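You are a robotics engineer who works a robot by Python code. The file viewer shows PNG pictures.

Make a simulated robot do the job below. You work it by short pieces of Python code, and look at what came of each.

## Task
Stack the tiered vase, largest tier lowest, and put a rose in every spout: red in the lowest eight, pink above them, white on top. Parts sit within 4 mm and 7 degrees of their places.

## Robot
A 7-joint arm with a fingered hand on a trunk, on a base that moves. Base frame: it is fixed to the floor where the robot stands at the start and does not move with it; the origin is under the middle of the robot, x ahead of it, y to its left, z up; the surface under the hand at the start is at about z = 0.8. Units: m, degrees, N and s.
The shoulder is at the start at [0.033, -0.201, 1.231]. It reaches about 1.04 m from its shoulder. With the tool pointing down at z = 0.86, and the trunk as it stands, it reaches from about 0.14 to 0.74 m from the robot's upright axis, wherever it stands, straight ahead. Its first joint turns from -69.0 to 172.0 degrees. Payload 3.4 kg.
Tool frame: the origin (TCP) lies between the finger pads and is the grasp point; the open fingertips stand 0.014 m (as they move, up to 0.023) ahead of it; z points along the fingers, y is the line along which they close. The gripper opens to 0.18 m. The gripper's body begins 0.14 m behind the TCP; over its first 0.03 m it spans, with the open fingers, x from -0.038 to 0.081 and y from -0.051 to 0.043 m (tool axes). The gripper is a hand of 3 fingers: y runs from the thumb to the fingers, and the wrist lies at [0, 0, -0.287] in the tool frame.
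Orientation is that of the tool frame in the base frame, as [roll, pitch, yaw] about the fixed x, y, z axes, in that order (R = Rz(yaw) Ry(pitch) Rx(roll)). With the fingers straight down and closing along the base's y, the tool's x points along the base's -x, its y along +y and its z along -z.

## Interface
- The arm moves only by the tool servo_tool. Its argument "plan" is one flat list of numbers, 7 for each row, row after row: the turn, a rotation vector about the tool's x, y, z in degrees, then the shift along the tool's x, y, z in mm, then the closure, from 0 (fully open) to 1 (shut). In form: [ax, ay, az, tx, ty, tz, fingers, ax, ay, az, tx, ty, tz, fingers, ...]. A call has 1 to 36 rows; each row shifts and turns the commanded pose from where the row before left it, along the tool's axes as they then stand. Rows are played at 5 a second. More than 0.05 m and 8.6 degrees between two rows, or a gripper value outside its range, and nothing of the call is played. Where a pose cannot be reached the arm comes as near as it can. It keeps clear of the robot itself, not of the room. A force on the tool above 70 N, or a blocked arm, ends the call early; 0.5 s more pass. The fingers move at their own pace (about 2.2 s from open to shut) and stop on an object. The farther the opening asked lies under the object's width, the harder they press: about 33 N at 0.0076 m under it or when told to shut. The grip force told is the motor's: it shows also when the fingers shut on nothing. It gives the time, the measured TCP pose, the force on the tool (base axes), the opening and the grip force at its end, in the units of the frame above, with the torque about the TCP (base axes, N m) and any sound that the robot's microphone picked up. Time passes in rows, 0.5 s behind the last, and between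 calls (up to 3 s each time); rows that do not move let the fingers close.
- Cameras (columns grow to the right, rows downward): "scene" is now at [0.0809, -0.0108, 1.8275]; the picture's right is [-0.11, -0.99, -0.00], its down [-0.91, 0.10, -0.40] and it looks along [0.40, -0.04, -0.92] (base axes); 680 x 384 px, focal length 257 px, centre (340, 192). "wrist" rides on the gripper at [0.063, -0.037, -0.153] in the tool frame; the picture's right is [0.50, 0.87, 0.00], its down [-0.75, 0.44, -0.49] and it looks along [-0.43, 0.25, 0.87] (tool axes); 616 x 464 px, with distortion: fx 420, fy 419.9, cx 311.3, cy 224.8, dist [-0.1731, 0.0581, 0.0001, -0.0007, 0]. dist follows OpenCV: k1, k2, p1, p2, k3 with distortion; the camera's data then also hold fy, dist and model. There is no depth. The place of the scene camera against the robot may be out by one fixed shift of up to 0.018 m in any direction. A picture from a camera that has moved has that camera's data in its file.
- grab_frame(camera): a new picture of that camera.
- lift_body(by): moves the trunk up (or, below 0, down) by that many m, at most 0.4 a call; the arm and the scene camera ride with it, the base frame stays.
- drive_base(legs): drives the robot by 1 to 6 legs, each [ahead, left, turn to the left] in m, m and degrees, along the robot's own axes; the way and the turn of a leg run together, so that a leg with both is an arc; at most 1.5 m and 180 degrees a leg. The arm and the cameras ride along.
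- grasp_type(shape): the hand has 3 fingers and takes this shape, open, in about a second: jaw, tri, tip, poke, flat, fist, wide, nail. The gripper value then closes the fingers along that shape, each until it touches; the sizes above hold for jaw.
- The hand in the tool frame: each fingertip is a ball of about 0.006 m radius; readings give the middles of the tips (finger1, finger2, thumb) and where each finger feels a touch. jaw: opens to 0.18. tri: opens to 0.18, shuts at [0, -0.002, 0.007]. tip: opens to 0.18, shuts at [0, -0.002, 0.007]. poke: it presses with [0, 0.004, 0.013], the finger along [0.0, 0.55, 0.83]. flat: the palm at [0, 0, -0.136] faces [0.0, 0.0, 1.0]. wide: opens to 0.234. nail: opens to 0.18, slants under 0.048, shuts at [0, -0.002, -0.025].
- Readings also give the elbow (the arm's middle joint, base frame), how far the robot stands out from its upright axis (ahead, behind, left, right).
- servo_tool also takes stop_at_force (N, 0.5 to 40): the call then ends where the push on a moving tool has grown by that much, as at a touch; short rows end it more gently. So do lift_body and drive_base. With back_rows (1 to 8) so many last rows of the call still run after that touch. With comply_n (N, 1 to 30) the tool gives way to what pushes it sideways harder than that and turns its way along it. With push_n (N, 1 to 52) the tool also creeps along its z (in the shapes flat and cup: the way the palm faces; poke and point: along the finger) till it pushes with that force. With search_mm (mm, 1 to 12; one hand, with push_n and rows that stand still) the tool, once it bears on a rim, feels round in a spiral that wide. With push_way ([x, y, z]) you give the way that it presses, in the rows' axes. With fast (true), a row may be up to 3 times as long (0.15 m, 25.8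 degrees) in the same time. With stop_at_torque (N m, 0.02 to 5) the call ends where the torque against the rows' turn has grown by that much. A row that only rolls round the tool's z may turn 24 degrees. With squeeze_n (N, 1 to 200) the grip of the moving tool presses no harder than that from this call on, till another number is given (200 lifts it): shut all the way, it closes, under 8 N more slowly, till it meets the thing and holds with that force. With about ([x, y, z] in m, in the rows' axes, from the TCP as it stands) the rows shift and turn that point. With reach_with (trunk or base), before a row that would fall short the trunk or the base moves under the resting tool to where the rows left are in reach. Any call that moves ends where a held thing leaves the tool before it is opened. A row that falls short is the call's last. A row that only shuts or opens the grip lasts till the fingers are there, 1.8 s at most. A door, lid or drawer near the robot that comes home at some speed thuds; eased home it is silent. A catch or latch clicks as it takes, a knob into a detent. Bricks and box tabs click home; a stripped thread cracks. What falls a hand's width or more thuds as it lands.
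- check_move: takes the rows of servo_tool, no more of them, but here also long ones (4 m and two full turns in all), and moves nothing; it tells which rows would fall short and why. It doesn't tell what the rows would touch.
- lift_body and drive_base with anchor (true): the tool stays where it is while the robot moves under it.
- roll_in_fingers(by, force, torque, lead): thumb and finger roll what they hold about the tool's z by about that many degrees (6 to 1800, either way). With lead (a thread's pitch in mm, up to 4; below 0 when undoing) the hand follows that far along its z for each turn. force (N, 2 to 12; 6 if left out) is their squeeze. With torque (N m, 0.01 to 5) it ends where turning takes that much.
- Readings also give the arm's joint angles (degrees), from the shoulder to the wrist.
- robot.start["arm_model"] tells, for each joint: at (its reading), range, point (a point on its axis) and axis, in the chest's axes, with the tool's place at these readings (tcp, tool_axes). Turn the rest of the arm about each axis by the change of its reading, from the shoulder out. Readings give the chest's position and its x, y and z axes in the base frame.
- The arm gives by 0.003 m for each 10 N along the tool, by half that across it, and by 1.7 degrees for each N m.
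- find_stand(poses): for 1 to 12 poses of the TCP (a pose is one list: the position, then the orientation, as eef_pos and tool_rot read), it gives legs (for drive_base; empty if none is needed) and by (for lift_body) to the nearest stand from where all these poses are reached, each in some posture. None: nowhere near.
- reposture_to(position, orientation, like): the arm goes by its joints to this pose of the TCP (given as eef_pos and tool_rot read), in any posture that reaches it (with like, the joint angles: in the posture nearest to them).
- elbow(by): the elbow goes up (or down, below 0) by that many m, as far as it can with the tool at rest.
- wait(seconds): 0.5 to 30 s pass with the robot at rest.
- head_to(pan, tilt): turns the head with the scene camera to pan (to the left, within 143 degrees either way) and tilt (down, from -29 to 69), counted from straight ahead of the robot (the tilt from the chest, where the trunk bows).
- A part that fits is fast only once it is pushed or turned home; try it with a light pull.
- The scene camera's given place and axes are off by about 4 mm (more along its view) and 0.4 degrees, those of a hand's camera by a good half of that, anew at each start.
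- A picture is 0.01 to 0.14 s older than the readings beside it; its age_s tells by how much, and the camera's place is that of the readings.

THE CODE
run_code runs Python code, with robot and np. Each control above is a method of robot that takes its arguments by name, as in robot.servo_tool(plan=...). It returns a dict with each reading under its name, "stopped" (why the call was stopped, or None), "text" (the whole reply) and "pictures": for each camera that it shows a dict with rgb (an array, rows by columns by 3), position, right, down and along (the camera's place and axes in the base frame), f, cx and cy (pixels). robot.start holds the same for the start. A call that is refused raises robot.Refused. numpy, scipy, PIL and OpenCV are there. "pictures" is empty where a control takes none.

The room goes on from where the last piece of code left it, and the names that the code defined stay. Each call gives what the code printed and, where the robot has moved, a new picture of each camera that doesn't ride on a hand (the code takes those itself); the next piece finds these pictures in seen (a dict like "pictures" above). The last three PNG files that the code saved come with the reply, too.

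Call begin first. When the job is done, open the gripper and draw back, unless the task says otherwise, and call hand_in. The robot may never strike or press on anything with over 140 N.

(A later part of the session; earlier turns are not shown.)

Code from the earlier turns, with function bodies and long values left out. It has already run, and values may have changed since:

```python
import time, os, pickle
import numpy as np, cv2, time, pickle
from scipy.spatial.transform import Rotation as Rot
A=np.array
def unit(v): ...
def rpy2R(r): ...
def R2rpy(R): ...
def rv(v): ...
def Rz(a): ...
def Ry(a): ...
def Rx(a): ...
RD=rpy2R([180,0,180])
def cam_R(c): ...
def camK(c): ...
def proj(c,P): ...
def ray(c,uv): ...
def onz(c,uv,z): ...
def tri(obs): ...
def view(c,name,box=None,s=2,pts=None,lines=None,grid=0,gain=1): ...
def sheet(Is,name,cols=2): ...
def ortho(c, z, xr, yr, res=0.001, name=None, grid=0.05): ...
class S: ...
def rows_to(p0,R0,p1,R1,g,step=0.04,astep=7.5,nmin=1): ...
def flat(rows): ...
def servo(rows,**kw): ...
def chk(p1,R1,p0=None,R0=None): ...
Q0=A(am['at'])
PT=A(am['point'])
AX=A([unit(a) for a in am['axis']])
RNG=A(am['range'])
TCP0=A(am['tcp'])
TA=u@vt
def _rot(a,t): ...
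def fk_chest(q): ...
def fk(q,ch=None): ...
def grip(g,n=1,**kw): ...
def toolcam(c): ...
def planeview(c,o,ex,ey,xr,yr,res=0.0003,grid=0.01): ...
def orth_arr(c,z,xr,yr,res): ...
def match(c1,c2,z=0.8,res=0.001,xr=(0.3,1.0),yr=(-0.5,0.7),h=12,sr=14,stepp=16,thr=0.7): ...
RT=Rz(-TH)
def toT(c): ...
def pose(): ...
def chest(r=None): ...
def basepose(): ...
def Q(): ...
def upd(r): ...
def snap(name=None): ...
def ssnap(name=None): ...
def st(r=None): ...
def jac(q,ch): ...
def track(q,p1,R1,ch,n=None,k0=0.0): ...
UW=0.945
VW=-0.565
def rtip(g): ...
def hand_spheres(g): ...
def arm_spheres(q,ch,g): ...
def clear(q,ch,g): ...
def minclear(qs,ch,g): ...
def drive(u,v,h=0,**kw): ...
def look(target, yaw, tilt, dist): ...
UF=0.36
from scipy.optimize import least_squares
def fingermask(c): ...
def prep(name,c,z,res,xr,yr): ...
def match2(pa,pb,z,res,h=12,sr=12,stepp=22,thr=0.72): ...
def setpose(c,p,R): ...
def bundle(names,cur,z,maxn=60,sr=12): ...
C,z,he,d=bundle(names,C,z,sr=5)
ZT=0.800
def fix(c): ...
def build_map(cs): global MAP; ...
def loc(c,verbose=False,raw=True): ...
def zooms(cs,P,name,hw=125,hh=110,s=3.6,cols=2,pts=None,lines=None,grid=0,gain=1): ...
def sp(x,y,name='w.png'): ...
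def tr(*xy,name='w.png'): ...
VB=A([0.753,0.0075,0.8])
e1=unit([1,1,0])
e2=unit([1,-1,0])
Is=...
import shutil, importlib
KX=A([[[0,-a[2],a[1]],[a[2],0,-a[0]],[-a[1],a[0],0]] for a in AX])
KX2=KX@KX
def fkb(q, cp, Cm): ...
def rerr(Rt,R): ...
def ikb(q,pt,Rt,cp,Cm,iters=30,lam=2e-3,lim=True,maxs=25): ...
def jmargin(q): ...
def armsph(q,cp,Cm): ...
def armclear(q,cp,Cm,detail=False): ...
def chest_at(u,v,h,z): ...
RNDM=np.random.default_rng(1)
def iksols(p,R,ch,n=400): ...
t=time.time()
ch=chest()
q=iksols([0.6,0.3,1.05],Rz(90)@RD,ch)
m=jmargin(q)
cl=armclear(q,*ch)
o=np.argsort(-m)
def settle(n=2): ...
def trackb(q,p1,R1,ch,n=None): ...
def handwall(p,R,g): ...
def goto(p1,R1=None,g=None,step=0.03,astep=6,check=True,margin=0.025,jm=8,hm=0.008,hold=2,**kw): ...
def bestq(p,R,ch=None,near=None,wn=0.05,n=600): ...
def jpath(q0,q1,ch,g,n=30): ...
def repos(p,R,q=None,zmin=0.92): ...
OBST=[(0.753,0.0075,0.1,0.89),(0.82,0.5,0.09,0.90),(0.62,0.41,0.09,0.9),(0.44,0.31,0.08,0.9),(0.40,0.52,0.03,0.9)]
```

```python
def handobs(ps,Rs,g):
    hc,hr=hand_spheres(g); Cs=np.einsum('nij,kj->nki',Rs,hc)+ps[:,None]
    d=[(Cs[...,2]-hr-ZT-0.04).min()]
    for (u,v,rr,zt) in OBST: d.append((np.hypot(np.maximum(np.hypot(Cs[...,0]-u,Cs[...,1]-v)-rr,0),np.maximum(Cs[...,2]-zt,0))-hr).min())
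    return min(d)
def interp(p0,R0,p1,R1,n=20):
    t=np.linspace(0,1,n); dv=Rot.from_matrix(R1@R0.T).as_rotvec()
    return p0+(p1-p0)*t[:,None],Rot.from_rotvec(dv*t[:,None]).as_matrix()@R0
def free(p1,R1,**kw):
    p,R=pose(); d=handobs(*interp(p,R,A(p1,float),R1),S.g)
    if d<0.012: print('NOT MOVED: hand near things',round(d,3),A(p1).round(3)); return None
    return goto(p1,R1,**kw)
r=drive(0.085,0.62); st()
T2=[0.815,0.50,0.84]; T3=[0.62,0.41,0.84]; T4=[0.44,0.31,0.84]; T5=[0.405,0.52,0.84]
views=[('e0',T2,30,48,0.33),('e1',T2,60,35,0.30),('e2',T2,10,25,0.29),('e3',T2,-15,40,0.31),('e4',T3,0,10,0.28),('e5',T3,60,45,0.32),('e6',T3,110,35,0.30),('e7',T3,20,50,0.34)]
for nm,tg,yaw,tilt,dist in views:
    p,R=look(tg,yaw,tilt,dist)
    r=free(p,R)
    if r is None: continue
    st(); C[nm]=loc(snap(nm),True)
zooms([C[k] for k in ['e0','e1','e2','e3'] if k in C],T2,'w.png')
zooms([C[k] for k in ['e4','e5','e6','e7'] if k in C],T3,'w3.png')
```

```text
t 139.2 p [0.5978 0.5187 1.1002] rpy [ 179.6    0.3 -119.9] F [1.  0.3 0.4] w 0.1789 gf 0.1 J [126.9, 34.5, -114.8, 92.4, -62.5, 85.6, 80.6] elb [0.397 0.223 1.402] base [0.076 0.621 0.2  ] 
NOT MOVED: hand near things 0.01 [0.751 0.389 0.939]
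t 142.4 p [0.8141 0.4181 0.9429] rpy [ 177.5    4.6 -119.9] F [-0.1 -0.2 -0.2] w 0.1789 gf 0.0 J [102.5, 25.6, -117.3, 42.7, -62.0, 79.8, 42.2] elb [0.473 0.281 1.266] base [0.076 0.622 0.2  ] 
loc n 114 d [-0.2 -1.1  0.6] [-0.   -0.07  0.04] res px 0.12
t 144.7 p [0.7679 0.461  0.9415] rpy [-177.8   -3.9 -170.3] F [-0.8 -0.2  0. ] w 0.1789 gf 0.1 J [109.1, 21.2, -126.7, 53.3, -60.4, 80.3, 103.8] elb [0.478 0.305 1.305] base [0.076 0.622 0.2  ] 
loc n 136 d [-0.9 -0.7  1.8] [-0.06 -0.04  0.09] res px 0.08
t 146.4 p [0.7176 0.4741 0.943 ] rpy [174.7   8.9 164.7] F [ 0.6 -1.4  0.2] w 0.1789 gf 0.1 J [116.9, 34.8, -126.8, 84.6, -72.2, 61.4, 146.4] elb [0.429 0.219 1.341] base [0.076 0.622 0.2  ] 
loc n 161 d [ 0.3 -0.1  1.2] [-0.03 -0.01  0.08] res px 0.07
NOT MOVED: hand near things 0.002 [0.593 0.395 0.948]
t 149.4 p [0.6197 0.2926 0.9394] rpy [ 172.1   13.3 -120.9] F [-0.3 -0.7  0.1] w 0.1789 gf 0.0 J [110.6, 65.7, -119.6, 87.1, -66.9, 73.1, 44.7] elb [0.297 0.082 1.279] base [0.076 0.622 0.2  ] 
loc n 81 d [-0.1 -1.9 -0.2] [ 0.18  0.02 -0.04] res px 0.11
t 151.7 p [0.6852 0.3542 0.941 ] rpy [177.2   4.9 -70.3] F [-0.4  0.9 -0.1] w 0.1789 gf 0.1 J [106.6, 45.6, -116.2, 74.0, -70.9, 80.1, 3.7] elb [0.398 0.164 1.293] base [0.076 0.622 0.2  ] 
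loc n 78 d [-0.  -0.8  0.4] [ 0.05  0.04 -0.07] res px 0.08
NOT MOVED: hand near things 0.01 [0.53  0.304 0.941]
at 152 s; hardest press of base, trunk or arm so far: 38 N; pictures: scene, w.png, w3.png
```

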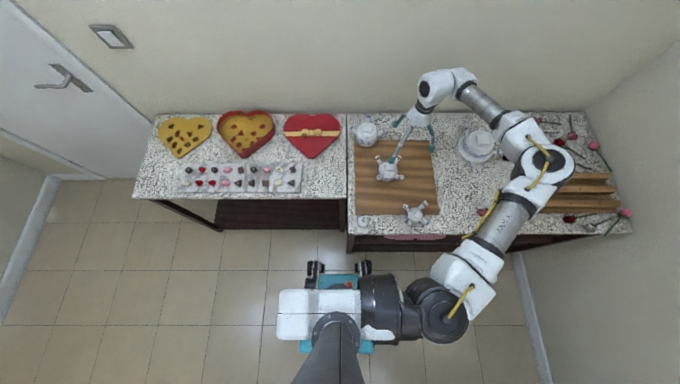

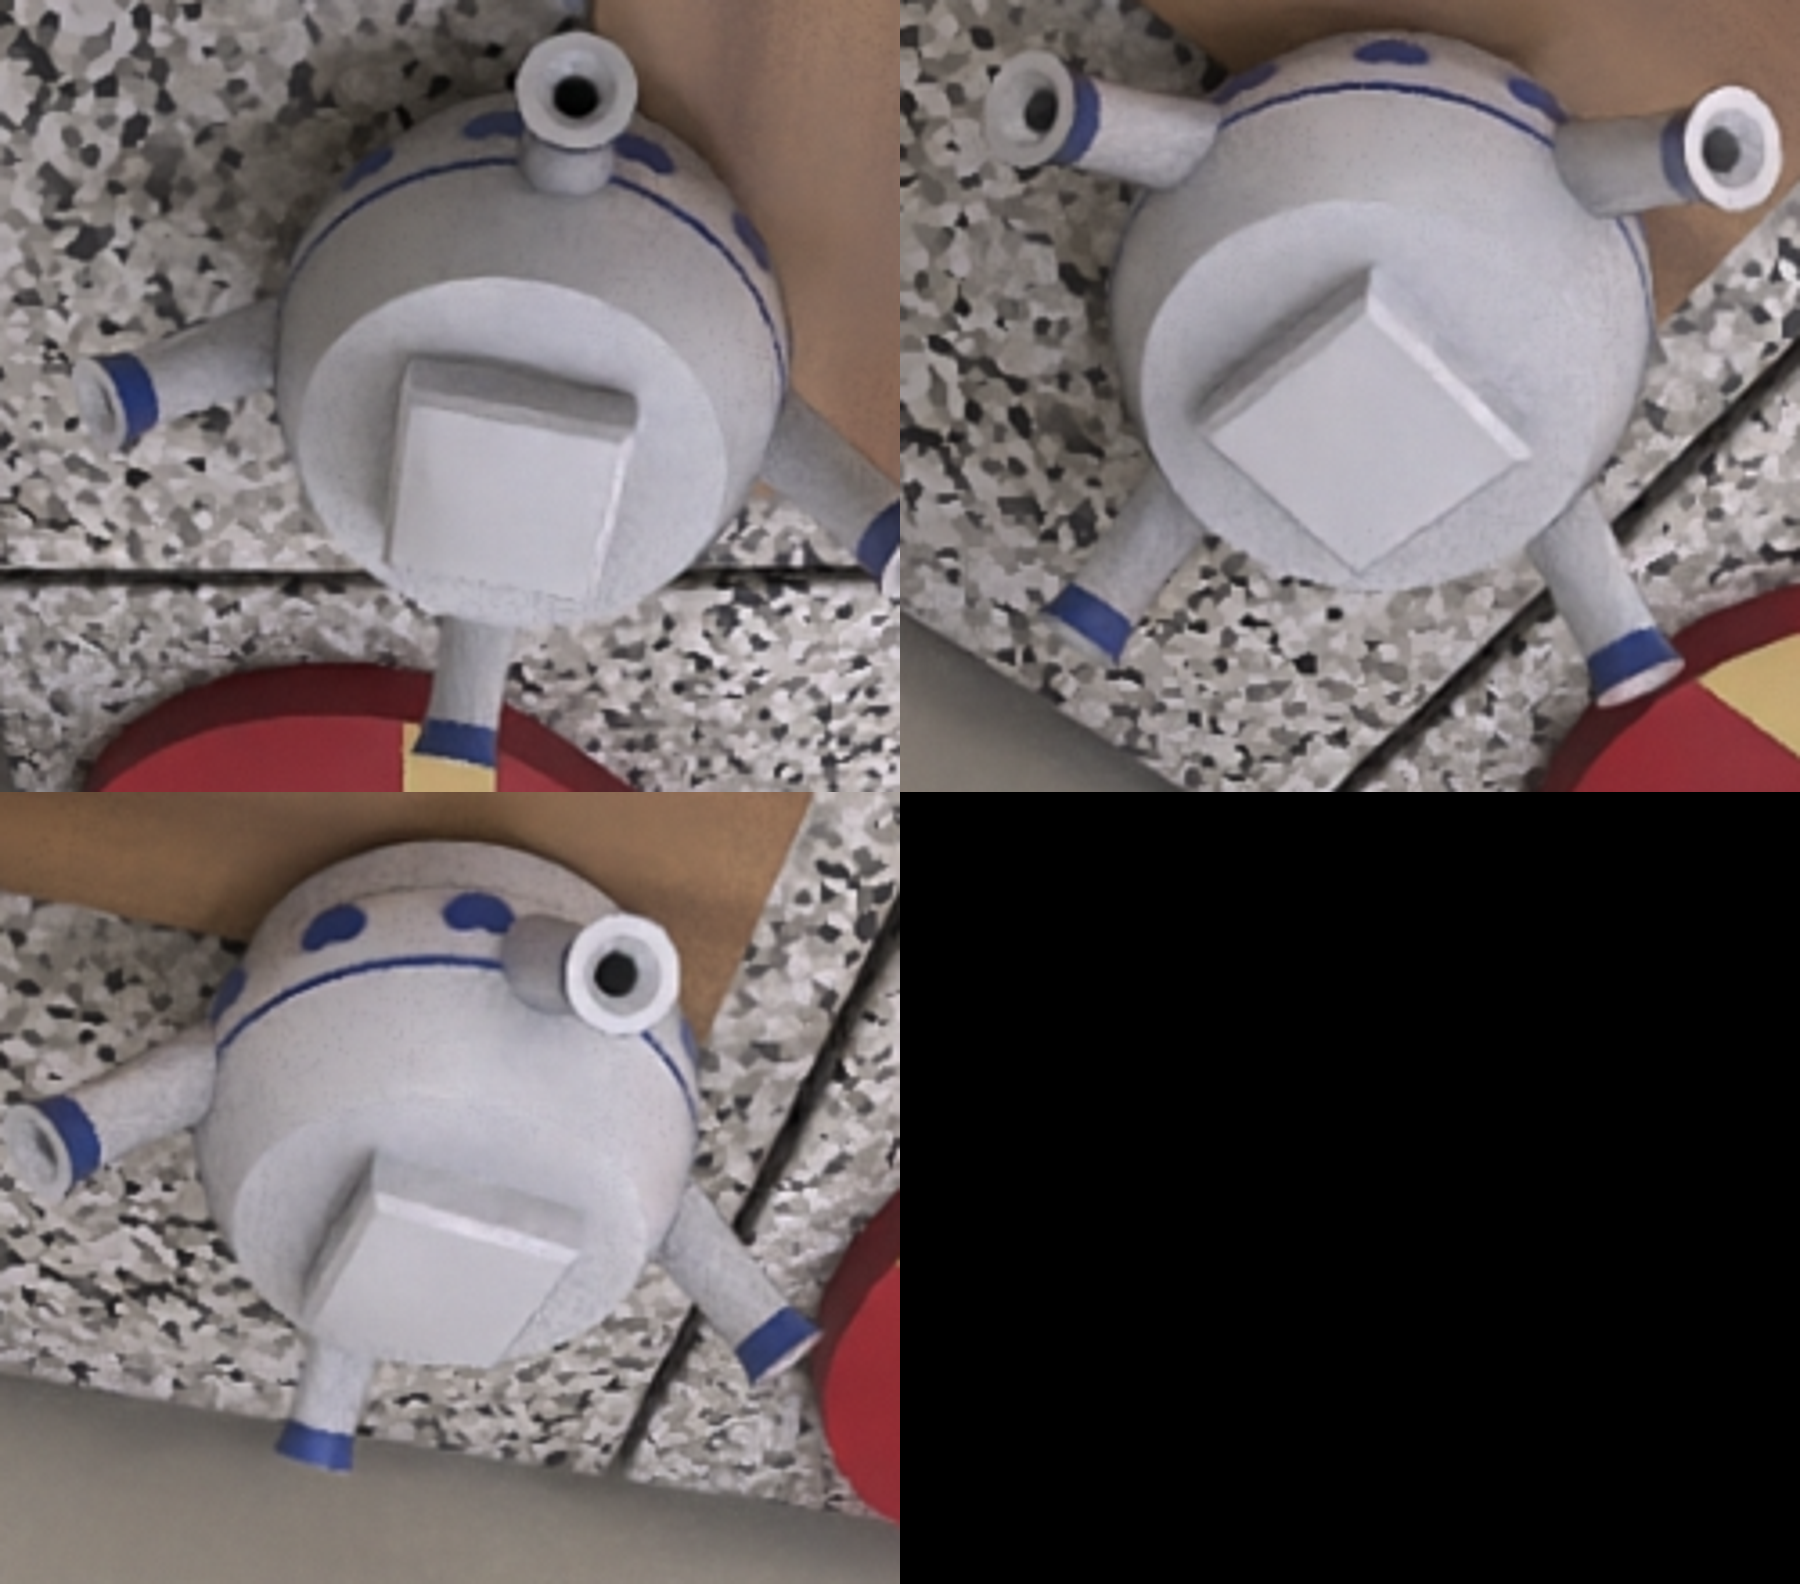

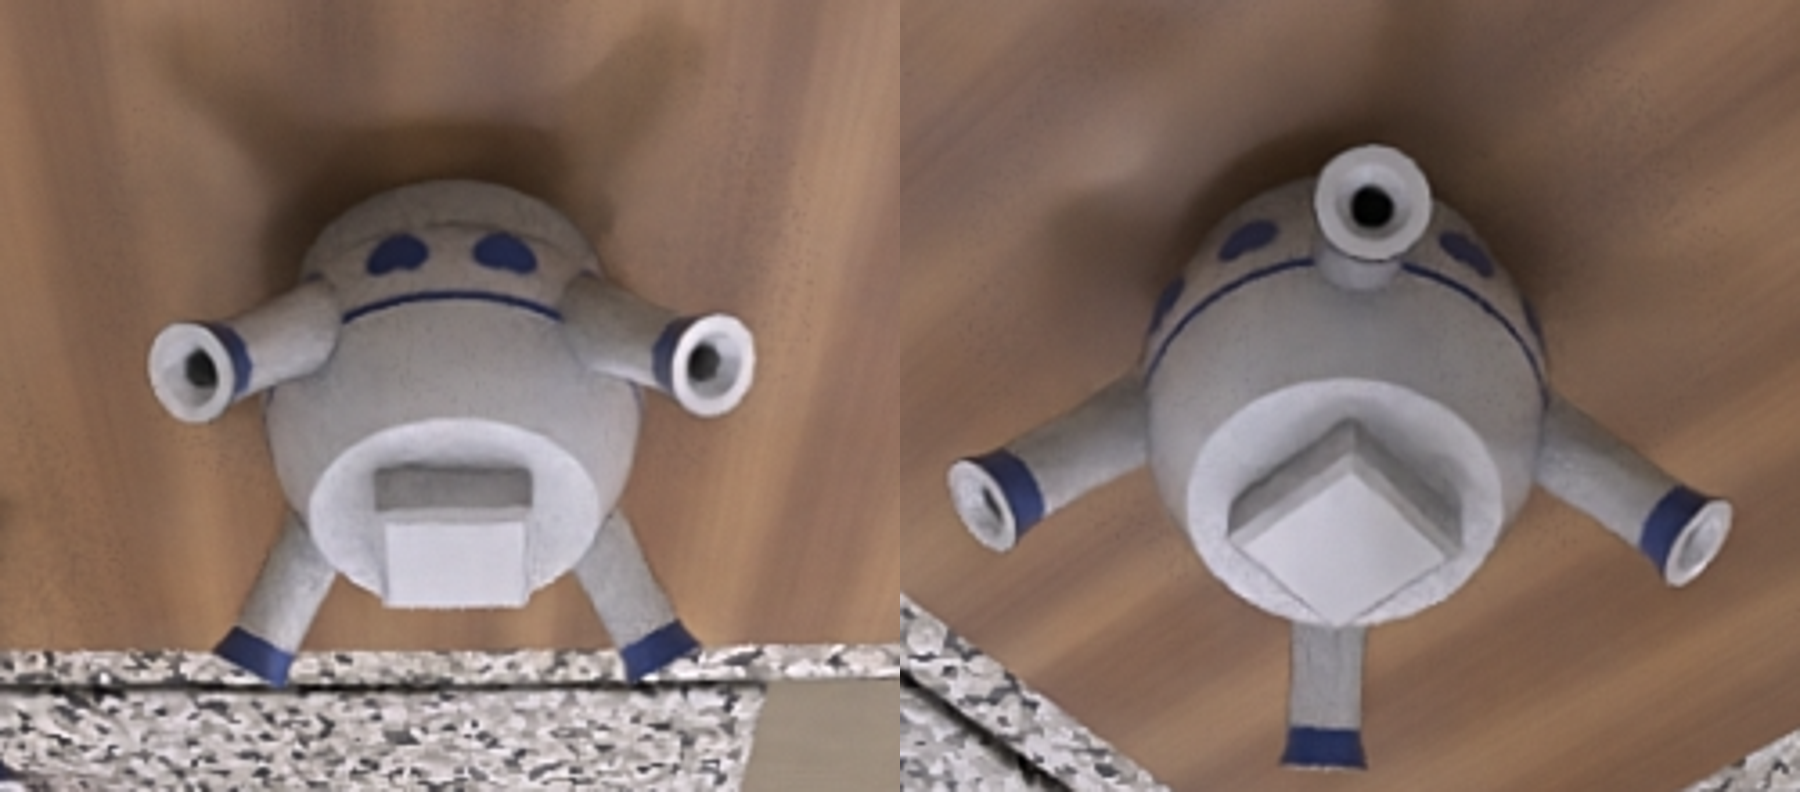

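```python
print('T2 mouths: right, front, back')
m2r=tr((577,90),(1030,110),(37,1148)); m2f=tr((1733,148),(622,974)); 
print('T2 tenon top')
tr((410,408),(1212,436),(304,1326)); tr((622,440),(1367,315),(381,1208)); tr((597,600),(1527,460),(574,1257)); tr((389,565),(1360,572))
print('foot'); tr((412,360),(1200,405)); tr((636,395),(1371,270),(373,1153))
print('T3')
tr((190,372),(1373,202),name='w3.png'); tr((715,365),(1697,542),name='w3.png')
tr((386,522),(1352,475),name='w3.png'); tr((524,520),(1449,555),name='w3.png'); tr((527,605),(1338,624),name='w3.png'); tr((385,605),(1240,545),name='w3.png')
tr((375,468),(1352,420),name='w3.png'); tr((531,467),(1461,502),name='w3.png')
r=free([0.6,0.33,1.0],Rz(90)@RD)
views=[('g0',T4,90,45,0.35),('g1',T4,140,35,0.32),('g2',T4,60,15,0.31),('g3',T5,60,45,0.35),('g4',T5,130,45,0.35),('g5',T5,100,10,0.30)]
for nm,tg,yaw,tilt,dist in views:
    p,R=look(tg,yaw,tilt,dist)
    r=free(p,R)
    if r is None: continue
    st(); C[nm]=loc(snap(nm),True)
zooms([C[k] for k in ['g0','g1','g2','b2'] if k in C],T4,'w.png',hw=110,hh=100,s=4)
zooms([C[k] for k in ['g3','g4','g5','b2'] if k in C],T5,'w3.png',hw=70,hh=70,s=5)
```

```text
T2 mouths: right, front, back
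[796.6 419.7 875.2] [0.3, 0.7, 0.4]
[731.5 503.4 885.5] [0.2, 0.2]
T2 tenon top
[821.6 473.7 880.8] [1.2, 1.8, 1.5]
[787.1 479.1 883.9] [1.0, 0.7, 0.4]
[789.4 514.8 884.3] [1.3, 1.7, 0.2]
[826.6 511.  877.9] [0.0, 0.0]
foot
[822.2 471.9 869.6] [0.3, 0.3]
[783.8 476.9 873.7] [1.0, 1.3, 0.3]
T3
[666.1 367.1 876.1] [0.3, 0.4]
[573.3 366.3 875.5] [0.1, 0.1]
[632.  400.2 883.5] [1.0, 1.1]
[606.4 399.3 883.2] [0.1, 0.1]
[605.  426.3 882.3] [0.8, 0.9]
[633.  425.  884.2] [0.6, 0.7]
[634.3 398.2 871.6] [1.0, 1.2]
[605.2 396.6 871.1] [1.5, 1.5]
t 155.2 p [0.5086 0.1927 0.9631] rpy [171.9  13.6 -90.9] F [-0.8 -0.6 -0.9] w 0.1789 gf 0.1 J [114.0, 81.0, -116.7, 91.0, -72.5, 90.6, 8.4] elb [0.196 0.045 1.259] base [0.076 0.622 0.2  ] 
loc n 98 d [0.3 0.2 0. ] [-0.03 -0.01 -0.01] res px 0.05
goto error [-0.001  -0.0014 -0.0043] 0.5441172606823381
t 157.6 p [0.5341 0.2913 0.9528] rpy [176.9   4.4 -39.9] F [ 1.1 -0.7  0. ] w 0.1789 gf 0.0 J [113.6, 67.8, -115.2, 102.8, -80.6, 87.3, -17.5] elb [0.28  0.077 1.279] base [0.076 0.622 0.2  ] 
loc n 155 d [-0.5  1.1 -1.7] [ 0.03 -0.05  0.06] res px 0.04
t 161.0 p [0.4386 0.2603 0.9739] rpy [-172.8  -12.3 -121. ] F [-0.5 -0.  -0.9] w 0.1789 gf 0.1 J [119.5, 76.7, -114.5, 126.2, -94.0, 98.8, 77.7] elb [0.223 0.054 1.272] base [0.076 0.622 0.2  ] 
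loc n 148 d [ 0.7  0.2 -0. ] [ 0.11 -0.08  0.11] res px 0.07
t 162.5 p [0.4044 0.383  0.9616] rpy [ 172.3   13.  -120.9] F [ 0.1 -0.4 -0.1] w 0.1789 gf 0.1 J [112.4, 85.2, -111.7, 130.7, -79.4, 77.1, 73.9] elb [0.177 0.042 1.246] base [0.076 0.622 0.2  ] 
loc n 81 d [ 0.1 -1.4 -0.4] [-0.02  0.11  0.03] res px 0.08
t 165.8 p [0.535  0.4748 0.9584] rpy [172.1  13.5 -50.7] F [ 0.4 -1.1 -0.1] w 0.1789 gf 0.0 J [103.1, 45.7, -109.5, 97.2, -69.2, 83.6, 6.9] elb [0.4   0.165 1.291] base [0.076 0.622 0.2  ] 
loc n 71 d [ 0.1 -0.4 -0.4] [0.09 0.04 0.08] res px 0.08
t 169.1 p [0.4267 0.4934 0.9668] rpy [-169.8  -16.8  -81.6] F [ 0.3 -0.1 -0.1] w 0.1789 gf 0.2 J [117.1, 31.3, -112.2, 133.6, -90.9, 86.3, 88.8] elb [0.432 0.247 1.368] base [0.085 0.621 0.   ] 
loc n 79 d [-0.  -0.8 -0.5] [ 0.01  0.06 -0.02] res px 0.11
at 169 s; hardest press of base, trunk or arm so far: 38 N; pictures: scene, w.png, w3.png
```

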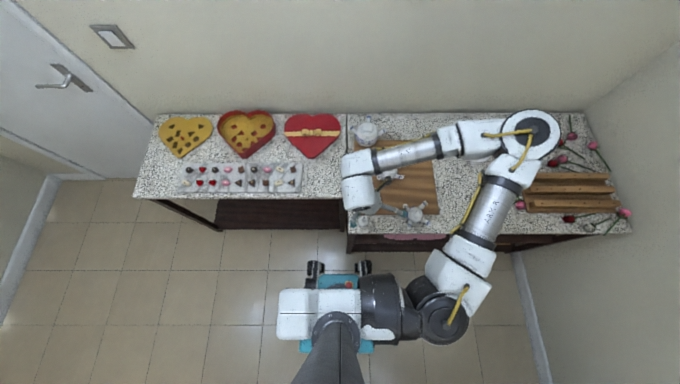

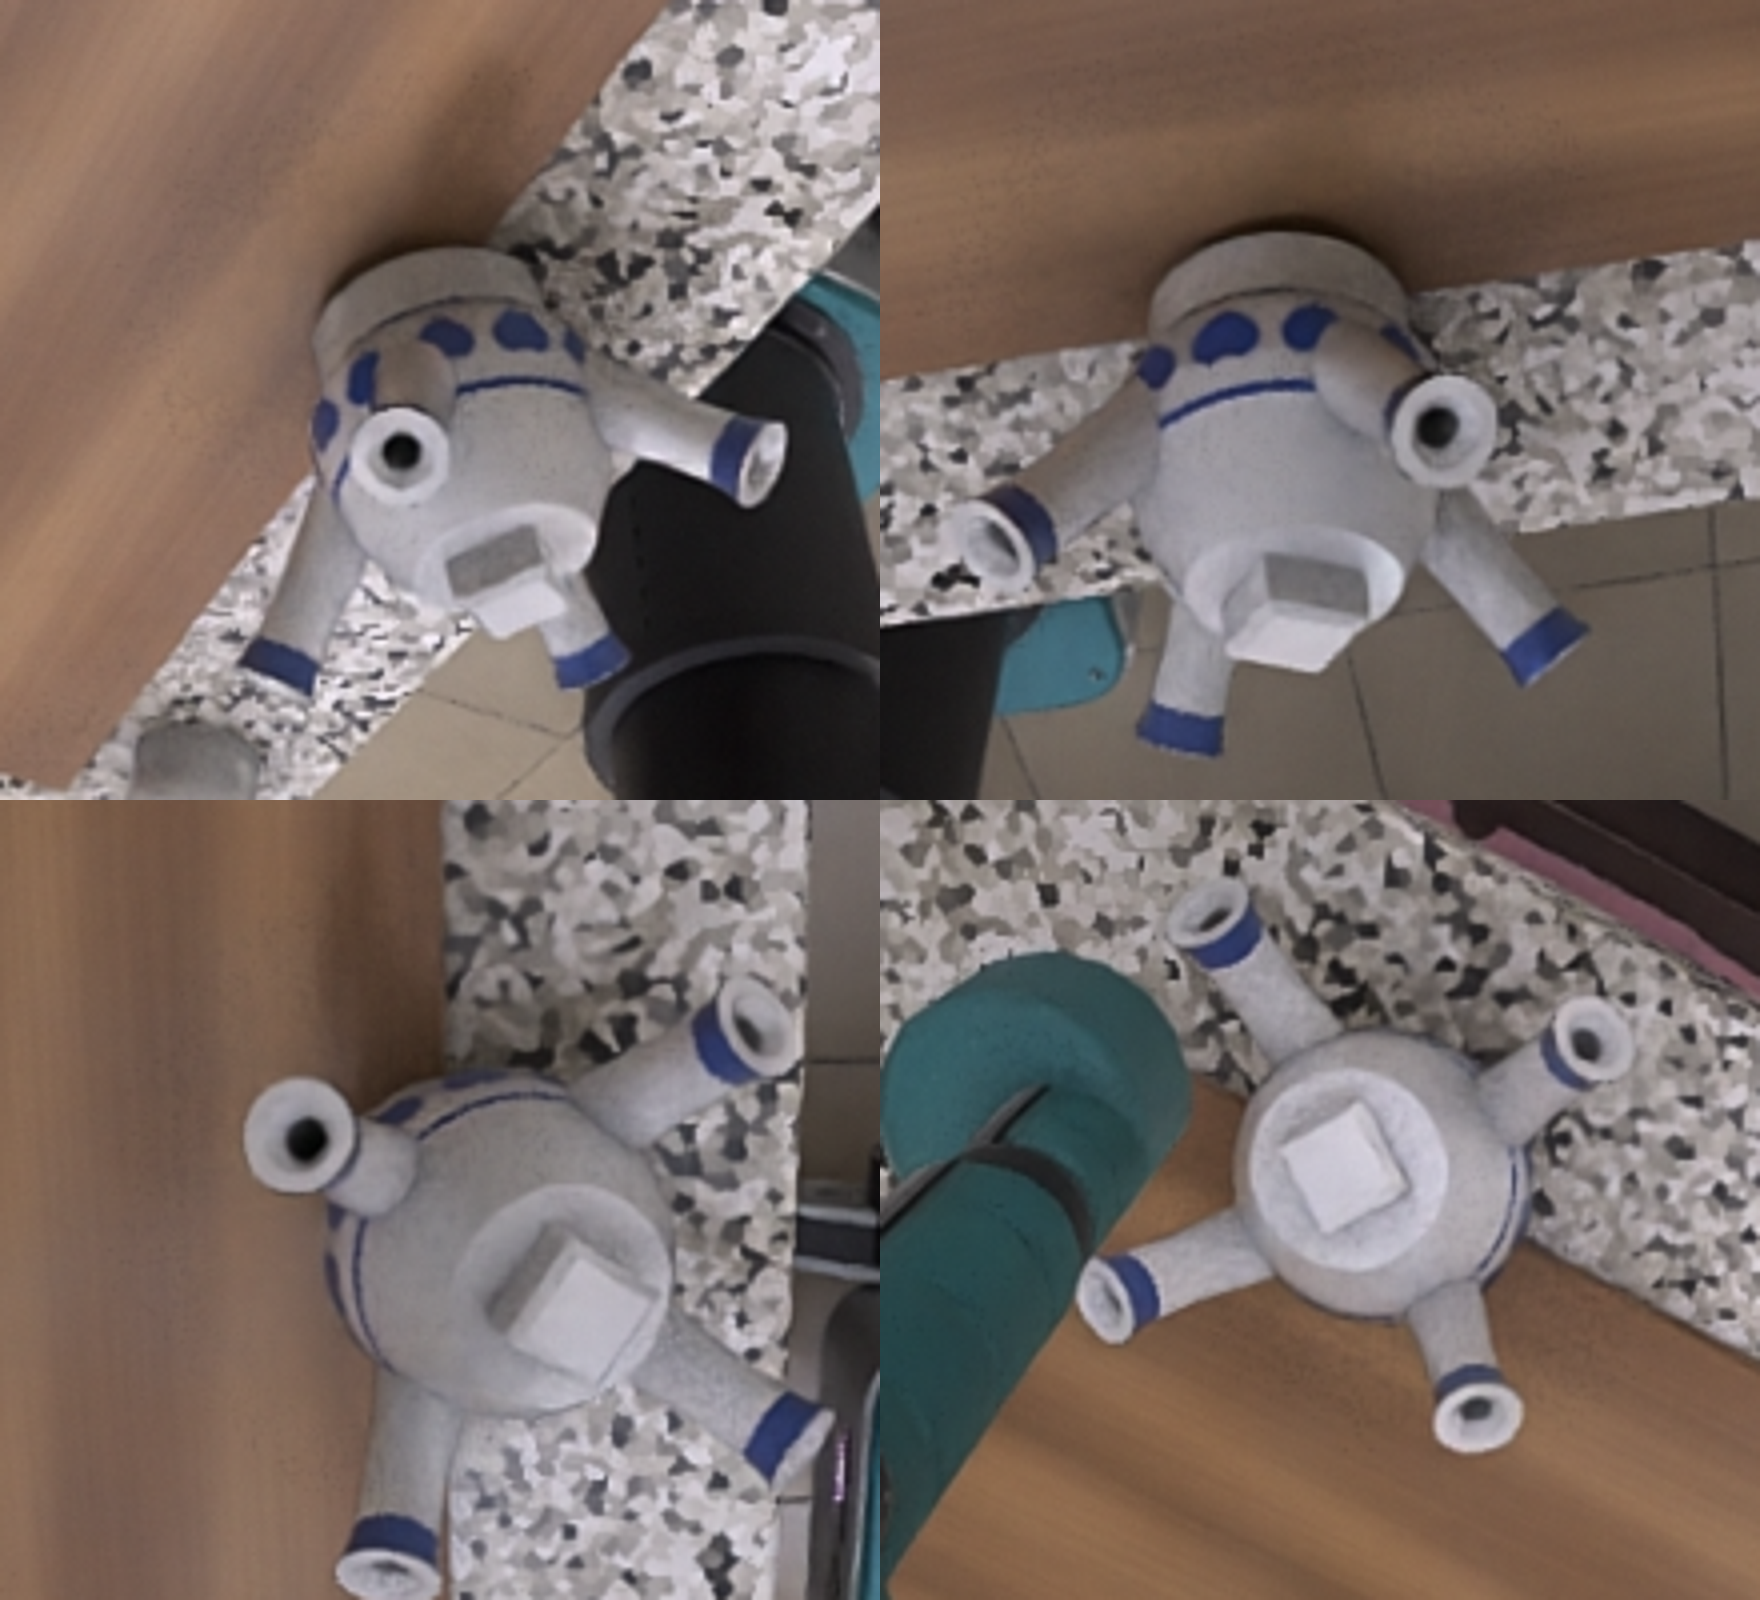

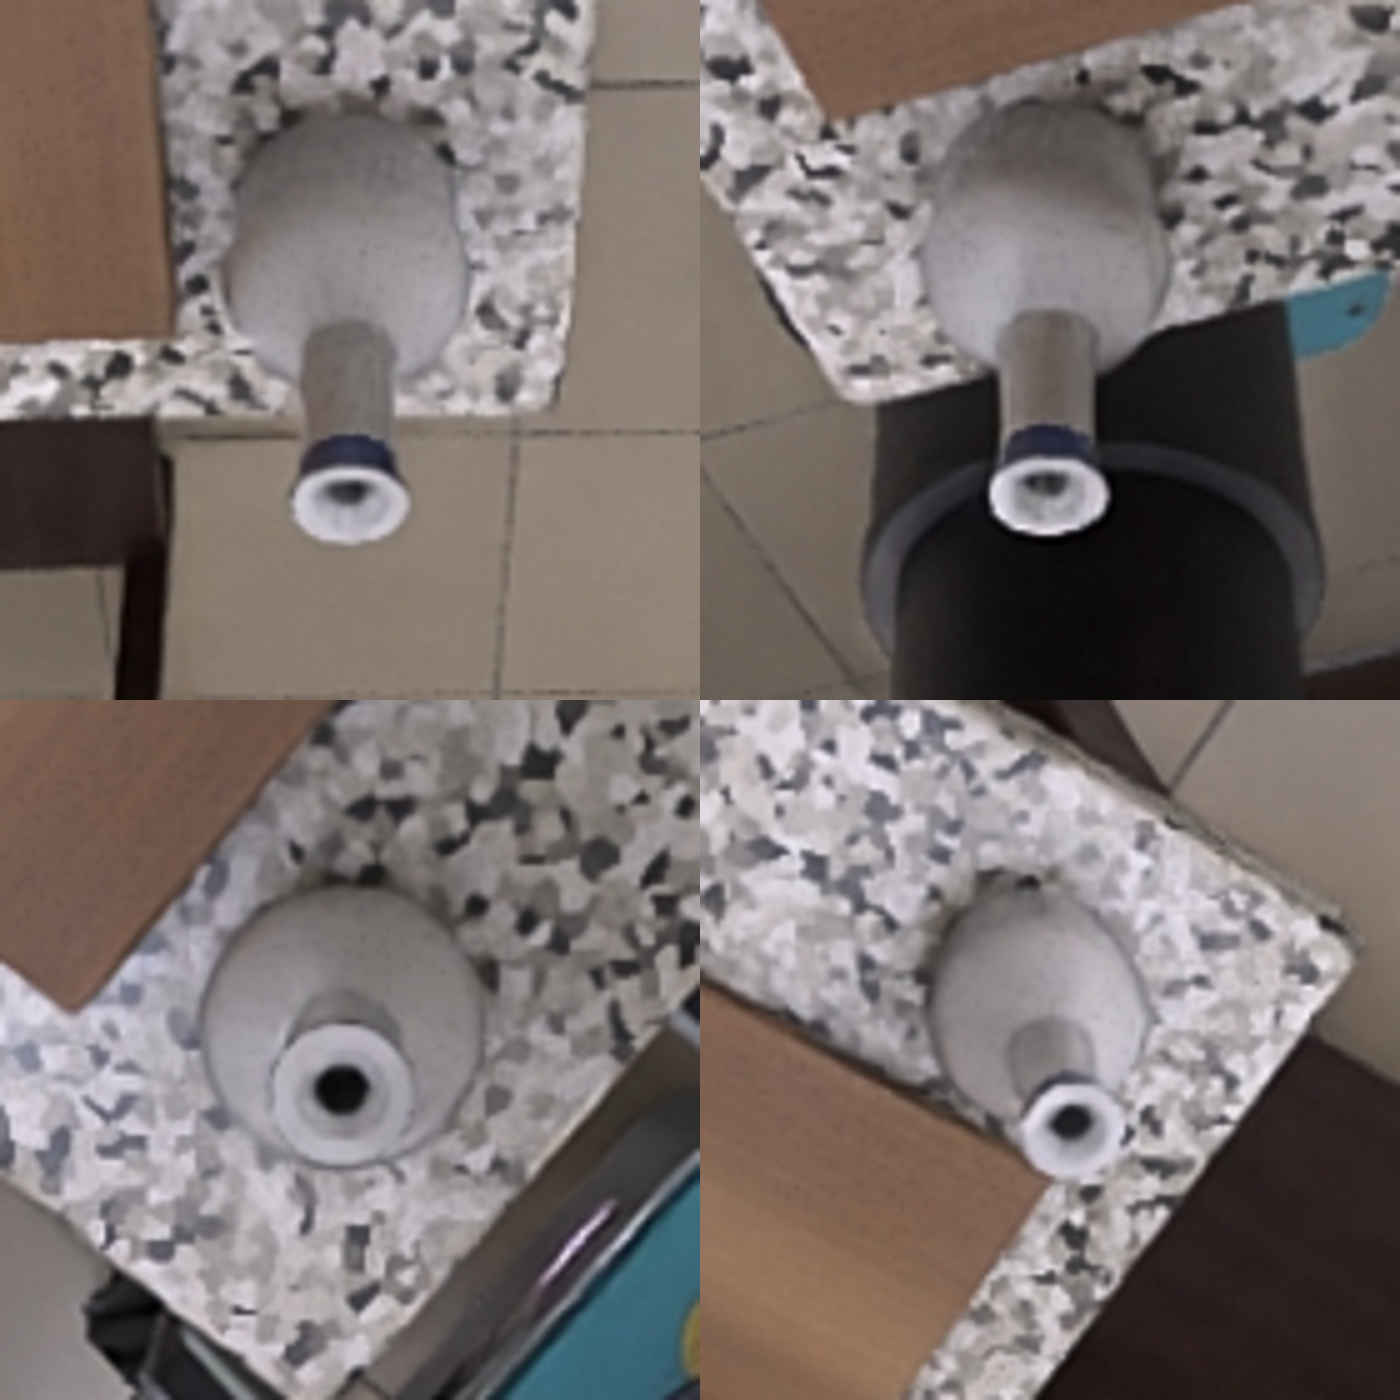

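```python
from scipy.ndimage import map_coordinates
def blue(c):
    if 'blue' not in c:
        im=c['rgb'].astype(np.float32); R_,G_,B_=im[...,0],im[...,1],im[...,2]
        c['blue']=(B_-np.maximum(R_,G_))/(B_+np.maximum(R_,G_)+30)
        c['gray']=im.mean(2)
    return c['blue']
# shape, mm: rm, zm, al, ro, rl, bl (band length), b0, rb, zb, H, Rt, a, ht, off (spout azimuth from tenon normal)
def spouts(m):
    if m.get('top'): return A([[0,0,m['zm']]])/1000, A([[0,0,1.]])
    az=np.radians(m['off']+90*np.arange(4)); e=np.stack([np.cos(az),np.sin(az),0*az],1); al=np.radians(m['al'])
    return (e*m['rm']+A([0,0,m['zm']]))/1000, e*np.sin(al)+A([0,0,np.cos(al)])
def profile(m):
    if m.get('top'): return A([0,12,26,36,42,m['zm']-1,m['zm']])/1000,A([m['Rb'],m['Rb'],m['rb'],m['rb']*0.7,7.5,7.5,7.5])/1000
    H=m['H']; return A([0,12,m['zb']-8,m['zb'],(m['zb']+H)/2,H])/1000,A([m['Rb'],m['Rb'],m['rb']-0.8,m['rb']-0.3,(m['rb']*0.62+m['Rt']*0.38),m['Rt']])/1000
def sdf_local(m,X):
    zz,rr=profile(m); r=np.hypot(X[...,0],X[...,1]); z=X[...,2]
    dr=r-np.interp(z,zz,rr); dz=np.maximum(z-zz[-1],-z)
    d=np.hypot(np.maximum(dr,0),np.maximum(dz,0))+np.minimum(np.maximum(dr,dz),0)
    if not m.get('top'):
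        q=np.abs(X-A([0,0,(m['H']+m['ht']/2)/1000]))-A([m['a'],m['a'],m['ht']/2])/1000
        d=np.minimum(d,np.linalg.norm(np.maximum(q,0),axis=-1)+np.minimum(q.max(-1),0))
    for mo,dd in zip(*spouts(m)):
        w=X-mo; s=w@dd; rho=np.linalg.norm(w-s[...,None]*dd,axis=-1)
        dr=rho-np.interp(-s*1000,[0,m['bl'],20,45],[m['ro'],m['rl'],m['rl'],m['rl']+1.5])/1000; dz=np.maximum(s,-0.05-s)
        d=np.minimum(d,np.hypot(np.maximum(dr,0),np.maximum(dz,0))+np.minimum(np.maximum(dr,dz),0))
    return d
def perp(d):
    a=unit(np.cross(d,[0,0,1.] if abs(d[2])<0.9 else [1.,0,0])); return a,np.cross(d,a)
def feats(m,camL):
    # returns points, direction to the inside (blue/dark side) or across, tangents, surface normals, kind
    P=[];D=[];T=[];N=[];K=[]
    th=np.linspace(0,2*np.pi,24,endpoint=False)
    for mo,d in zip(*spouts(m)):
        a,b=perp(d); e=np.cos(th)[:,None]*a+np.sin(th)[:,None]*b; t=np.cross(d,e)
        for s,r,sg in ((m['b0'],m['ro'],-1),(m['bl'],m['rl'],1)):
            P.append(mo-d*s/1000+e*r/1000); D.append(np.tile(sg*d,(24,1))); T.append(t); N.append(unit_rows(e-0.25*d)); K+=[0]*24
        v=camL-mo; w=unit(np.cross(d,v))
        for sg in (1,-1):
            for f in (0.3,0.5,0.7):
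                P.append([mo-d*(m['b0']+(m['bl']-m['b0'])*f)/1000+sg*w*(m['ro']+(m['rl']-m['ro'])*f)/1000]); D.append([-sg*w]); T.append([d]); N.append([unit(v)*(1 if abs(unit(v)@d)<0.8 else -1)]); K.append(1)
        P.append(mo-d*m['st']/1000+e[::2]*m['rt']/1000); D.append(-e[::2]); T.append(t[::2]); N.append(np.tile(unit(v)*(1 if unit(v)@d>0.85 else -1),(12,1))); K+=[3]*12
    if not m.get('top'):
        th=np.linspace(0,2*np.pi,90,endpoint=False); e=np.stack([np.cos(th),np.sin(th),0*th],1); t=np.cross([0,0,1.],e)
        P.append(e*m['rb']/1000+A([0,0,m['zb']/1000])); D.append(np.tile([0,0,1.],(90,1))); T.append(t); N.append(e); K+=[2]*90
        P.append(e*m['Rt']/1000+A([0,0,m['H']/1000])); D.append(-e); T.append(t); N.append(np.tile([0,0,1.],(90,1))); K+=[4]*90
    return np.vstack(P),np.vstack(D),np.vstack(T),np.vstack(N),A(K)
def unit_rows(x): return x/np.linalg.norm(x,axis=-1,keepdims=True)
def measure(m,p,R,c,sr=4,mask=None):
    camL=R.T@(c['position']-p); P,D,T,N,K=feats(m,camL); V=unit_rows(camL-P)
    vis=(N*V).sum(1)>0.2
    ray_=P[:,None]+V[:,None]*np.arange(0.004,0.13,0.002)[None,:,None]
    vis&=(sdf_local(m,ray_).min(1)>-0.0003)|(K==3)
    Pw=P@R.T+p; uv=proj(c,Pw); tt=unit_rows(proj(c,Pw+T@R.T*1e-4)-uv); n=np.stack([-tt[:,1],tt[:,0]],1)
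    sg=np.sign(((proj(c,Pw+D@R.T*1e-4)-uv)*n).sum(1)); n*=sg[:,None]
    H_,W_=c['rgb'].shape[:2]; vis&=(uv[:,0]>6)&(uv[:,1]>6)&(uv[:,0]<W_-7)&(uv[:,1]<H_-7)&(((Pw-c['position'])@c['along'])>0.6*np.linalg.norm(Pw-c['position'],axis=1))
    b=blue(c); g=c['gray']; s=np.arange(-sr-3,sr+3.01,0.25); out=[]
    if 'fm' not in c: c['fm']=fingermask(c)
    for i in np.nonzero(vis)[0]:
        if c['fm'][int(uv[i,1]),int(uv[i,0])]: continue
        xy=uv[i]+s[:,None]*n[i]; L=lambda im:np.mean([map_coordinates(im,[xy[:,1]+o*tt[i,1],xy[:,0]+o*tt[i,0]],order=1) for o in (-.7,0,.7)],0)
        if K[i] in (0,1):
            v=L(b); gr=np.r_[np.zeros(4),v[8:]-v[:-8],np.zeros(4)]; thr=0.07
        elif K[i]==2:
            v=L(b); gr=np.r_[np.zeros(10),v[10:-10]-np.maximum(v[20:],v[:-20]),np.zeros(10)]; thr=0.025
            v=-np.log(L(g)+10); g2=np.r_[np.zeros(10),v[10:-10]-0.5*(v[20:]+v[:-20]),np.zeros(10)]; gr=np.where(gr>thr,g2,0); thr=0.06
        elif K[i]==3:
            v=-L(g); gr=np.r_[np.zeros(4),v[8:]-v[:-8],np.zeros(4)]; thr=30
        else:
            v=L(g); gr=np.r_[np.zeros(4),v[8:]-v[:-8],np.zeros(4)]; thr=7
            if v[s<-1.5].std()>10: continue
        gr=np.where(np.abs(s)<=sr,gr,0); j=gr.argmax()
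        if gr[j]<thr or abs(s[j])>=sr: continue
        k=slice(max(j-3,0),j+4); w=np.maximum(gr[k]-0.7*gr[j],0); so=(s[k]*w).sum()/w.sum()
        out.append((i,*(uv[i]+so*n[i]),*n[i]))
    return A(out).reshape(-1,5)
def fit(m,p,R,cs,free_=(),srs=(6,4,2.5,2),dof=6,verbose=True,prior=None):
    m=dict(m); p=A(p,float)
    for sr in srs:
        obs=[measure(m,p,R,c,sr) for c in cs]
        def un(x):
            mm=dict(m)
            for k,v in zip(free_,x[6:]): mm[k]=m[k]+v
            return mm,p+x[:3]*1e-3,Rot.from_rotvec(np.radians(x[3:6])).as_matrix()@R
        def f(x):
            mm,pp,RR=un(x); r=[]
            for c,o in zip(cs,obs):
                if not len(o): continue
                P=feats(mm,RR.T@(c['position']-pp))[0][o[:,0].astype(int)]
                r.append(((proj(c,P@RR.T+pp)-o[:,1:3])*o[:,3:]).sum(1))
            return np.r_[np.concatenate(r),x[:3]*0.03,x[3:6]*(A([30,30,0.03]) if dof==4 else 0.03),x[6:]*0.1]
        sol=least_squares(f,np.zeros(6+len(free_)),loss='cauchy',f_scale=max(0.5,sr/4),diff_step=None,x_scale=1.0,max_nfev=20)
        m,p,R=un(sol.x)
    if verbose:
        tilt=np.degrees(np.arccos(R[2,2])); print('fit n',[len(o) for o in obs],'res',np.median(np.abs(sol.fun)).round(2),'p',(p*1000).round(1),'rpy',R2rpy(R).round(1),'tilt',tilt.round(1),{k:round(float(m[k]),2) for k in free_})
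    return m,p,R
def wire(m,p,R):
    th=np.linspace(0,2*np.pi,40); L=[]; e=np.stack([np.cos(th),np.sin(th),0*th],1)
    for mo,d in zip(*spouts(m)):
        a,b=perp(d); ee=np.cos(th)[:,None]*a+np.sin(th)[:,None]*b
        L+=[mo+ee*m['ro']/1000,mo-d*m['bl']/1000+ee*m['rl']/1000,A([mo,mo-d*0.04])]
    if not m.get('top'):
        L+=[e*m['rb']/1000+A([0,0,m['zb']/1000]),e*m['Rt']/1000+A([0,0,m['H']/1000])]
        sq=A([[1,1,0],[1,-1,0],[-1,-1,0],[-1,1,0],[1,1,0.]])
        L+=[(sq*m['a']+A([0,0,m['H']]))/1000,(sq*(m['a']-1.5)+A([0,0,m['H']+m['ht']]))/1000]
    else: L+=[e*m['rb']/1000+A([0,0,0.026])]
    L+=[e*m['Rb']/1000]
    return [l@R.T+p for l in L]
com=dict(al=40,ro=9,rl=7.5,bl=6,b0=0.3,st=3,rt=3.3,ht=10)
M={};PO={}
M[1]=dict(com,rm=87.2,zm=67.7,rb=61,zb=32,H=65,Rt=50,a=25,off=45,Rb=75)
fr=('rm','zm','al','ro','rl','bl','b0','st','rt','rb','zb','H','Rt')
t=time.time()
m,p,R=fit(M[1],VB,np.eye(3),[C[k] for k in ['d0','d1','d2','d3','d4','a1','a2']],free_=[k for k in fr if k!='zm'],dof=6); print(time.time()-t)
M[1]=m; PO[1]=(p,R)
zooms([C[k] for k in ['d0','d2','d3','d4']],[0.751,0.003,0.86],'w.png',lines=wire(m,p,R))
```

```text
fit n [150, 120, 150, 148, 160, 152, 157] res 0.14 p [753.1   7.2 801.1] rpy [-0.  -0.2  0.1] tilt 0.2 {'rm': 87.32, 'al': 40.16, 'ro': 8.73, 'rl': 7.18, 'bl': 8.24, 'b0': 0.92, 'st': 3.32, 'rt': 3.41, 'rb': 61.47, 'zb': 40.06, 'H': 62.8, 'Rt': 50.88}
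10.593950271606445
at 169 s; hardest press of base, trunk or arm so far: 38 N; pictures: w.png
```

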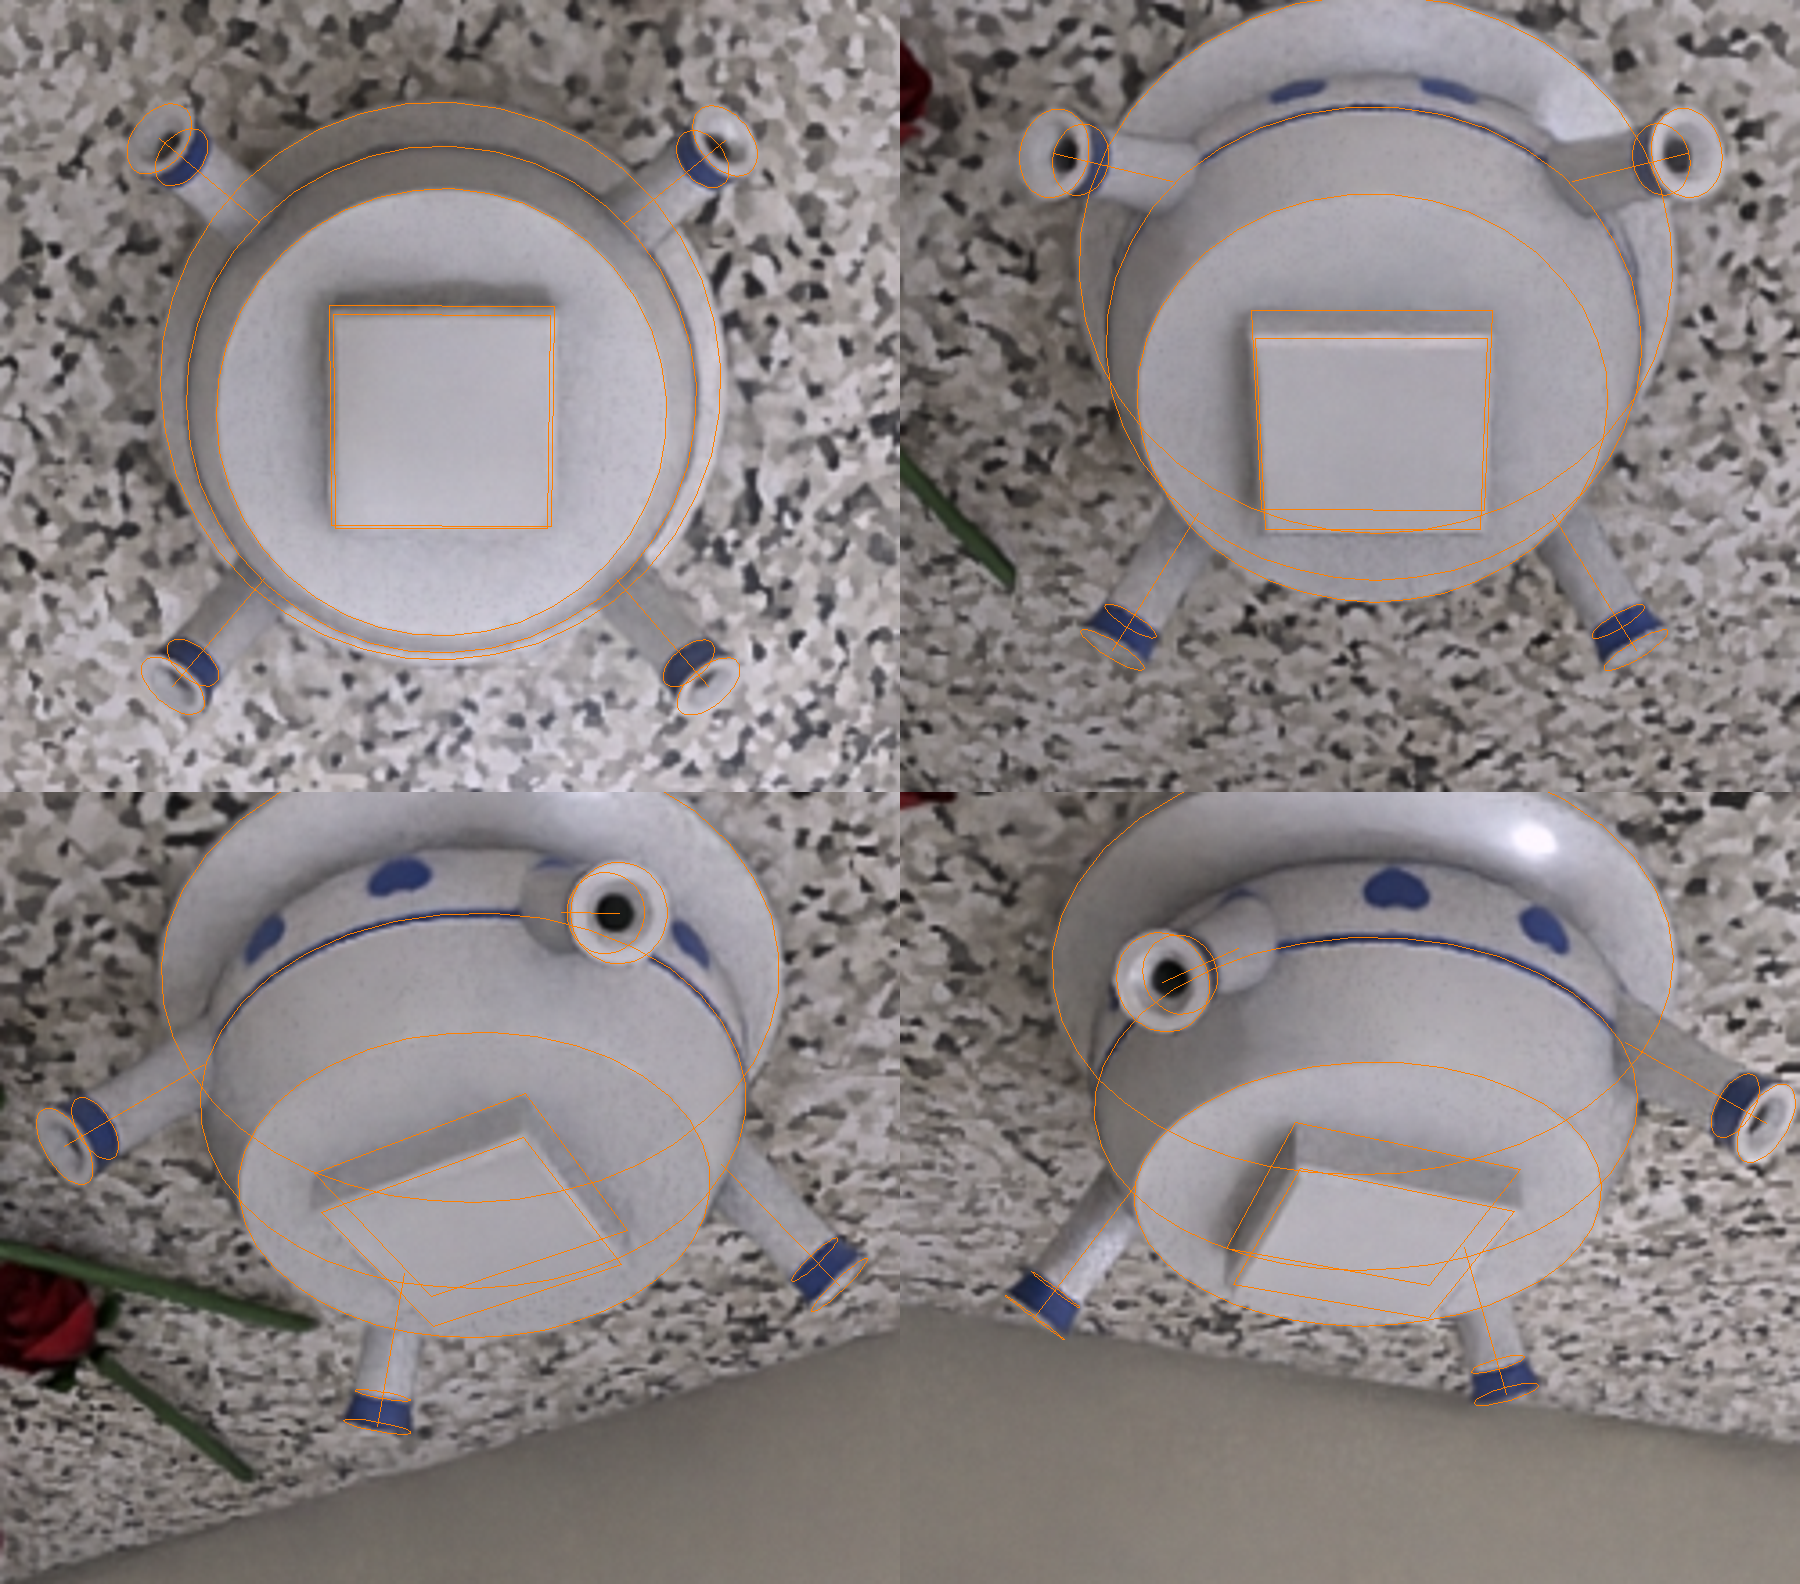

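```python
m=M[1]; m['zm']+=1.1; m['H']+=1.1; m['zb']+=1.1; m['ht']=11.5; m['a']=25.5; PO[1]=(A([0.7531,0.0072,0.8]),Rz(0.1))
com={k:m[k] for k in ['al','ro','rl','bl','b0','st','rt','ht','zm','H','zb']}
M[2]=dict(com,rm=76.5,rb=50.5,Rt=40,a=20,off=0,Rb=48)
M[3]=dict(com,rm=65.6,rb=39.5,Rt=29,a=14.5,off=45,Rb=38)
M[4]=dict(com,rm=55,rb=29,Rt=20,a=10,off=0,Rb=28)
M[5]=dict(com,top=True,zm=70,rb=21,Rb=19)
M[5]['zm']=70
def init_from(m,pts,idx):
    mo=spouts(m)[0][idx]; mo=np.vstack([mo,[0,0,(m['H']+m['ht'])/1000]]); pts=A(pts)
    Rr=Rot.align_vectors(pts-pts.mean(0),mo-mo.mean(0))[0].as_matrix(); return pts.mean(0)-Rr@mo.mean(0),Rr
m4a=tr((399,454),(984,548),(388,1577),(1478,1417)); m4b=tr((1444,431),(298,1135),(1105,1300)); 
m4c=tr((763,464),(760,1025),(1208,912)); 
```

```text
[736.1 -10.9 946. ] [45.8, 75.8, 16.4, 54.7]
[734.6 -13.3 885.5] [50.6, 38.7, 58.6]
[702.5  18.  856.6] [28.9, 100.1, 92.6]
at 169 s; hardest press of base, trunk or arm so far: 38 N; pictures: none, as the robot has not moved
```

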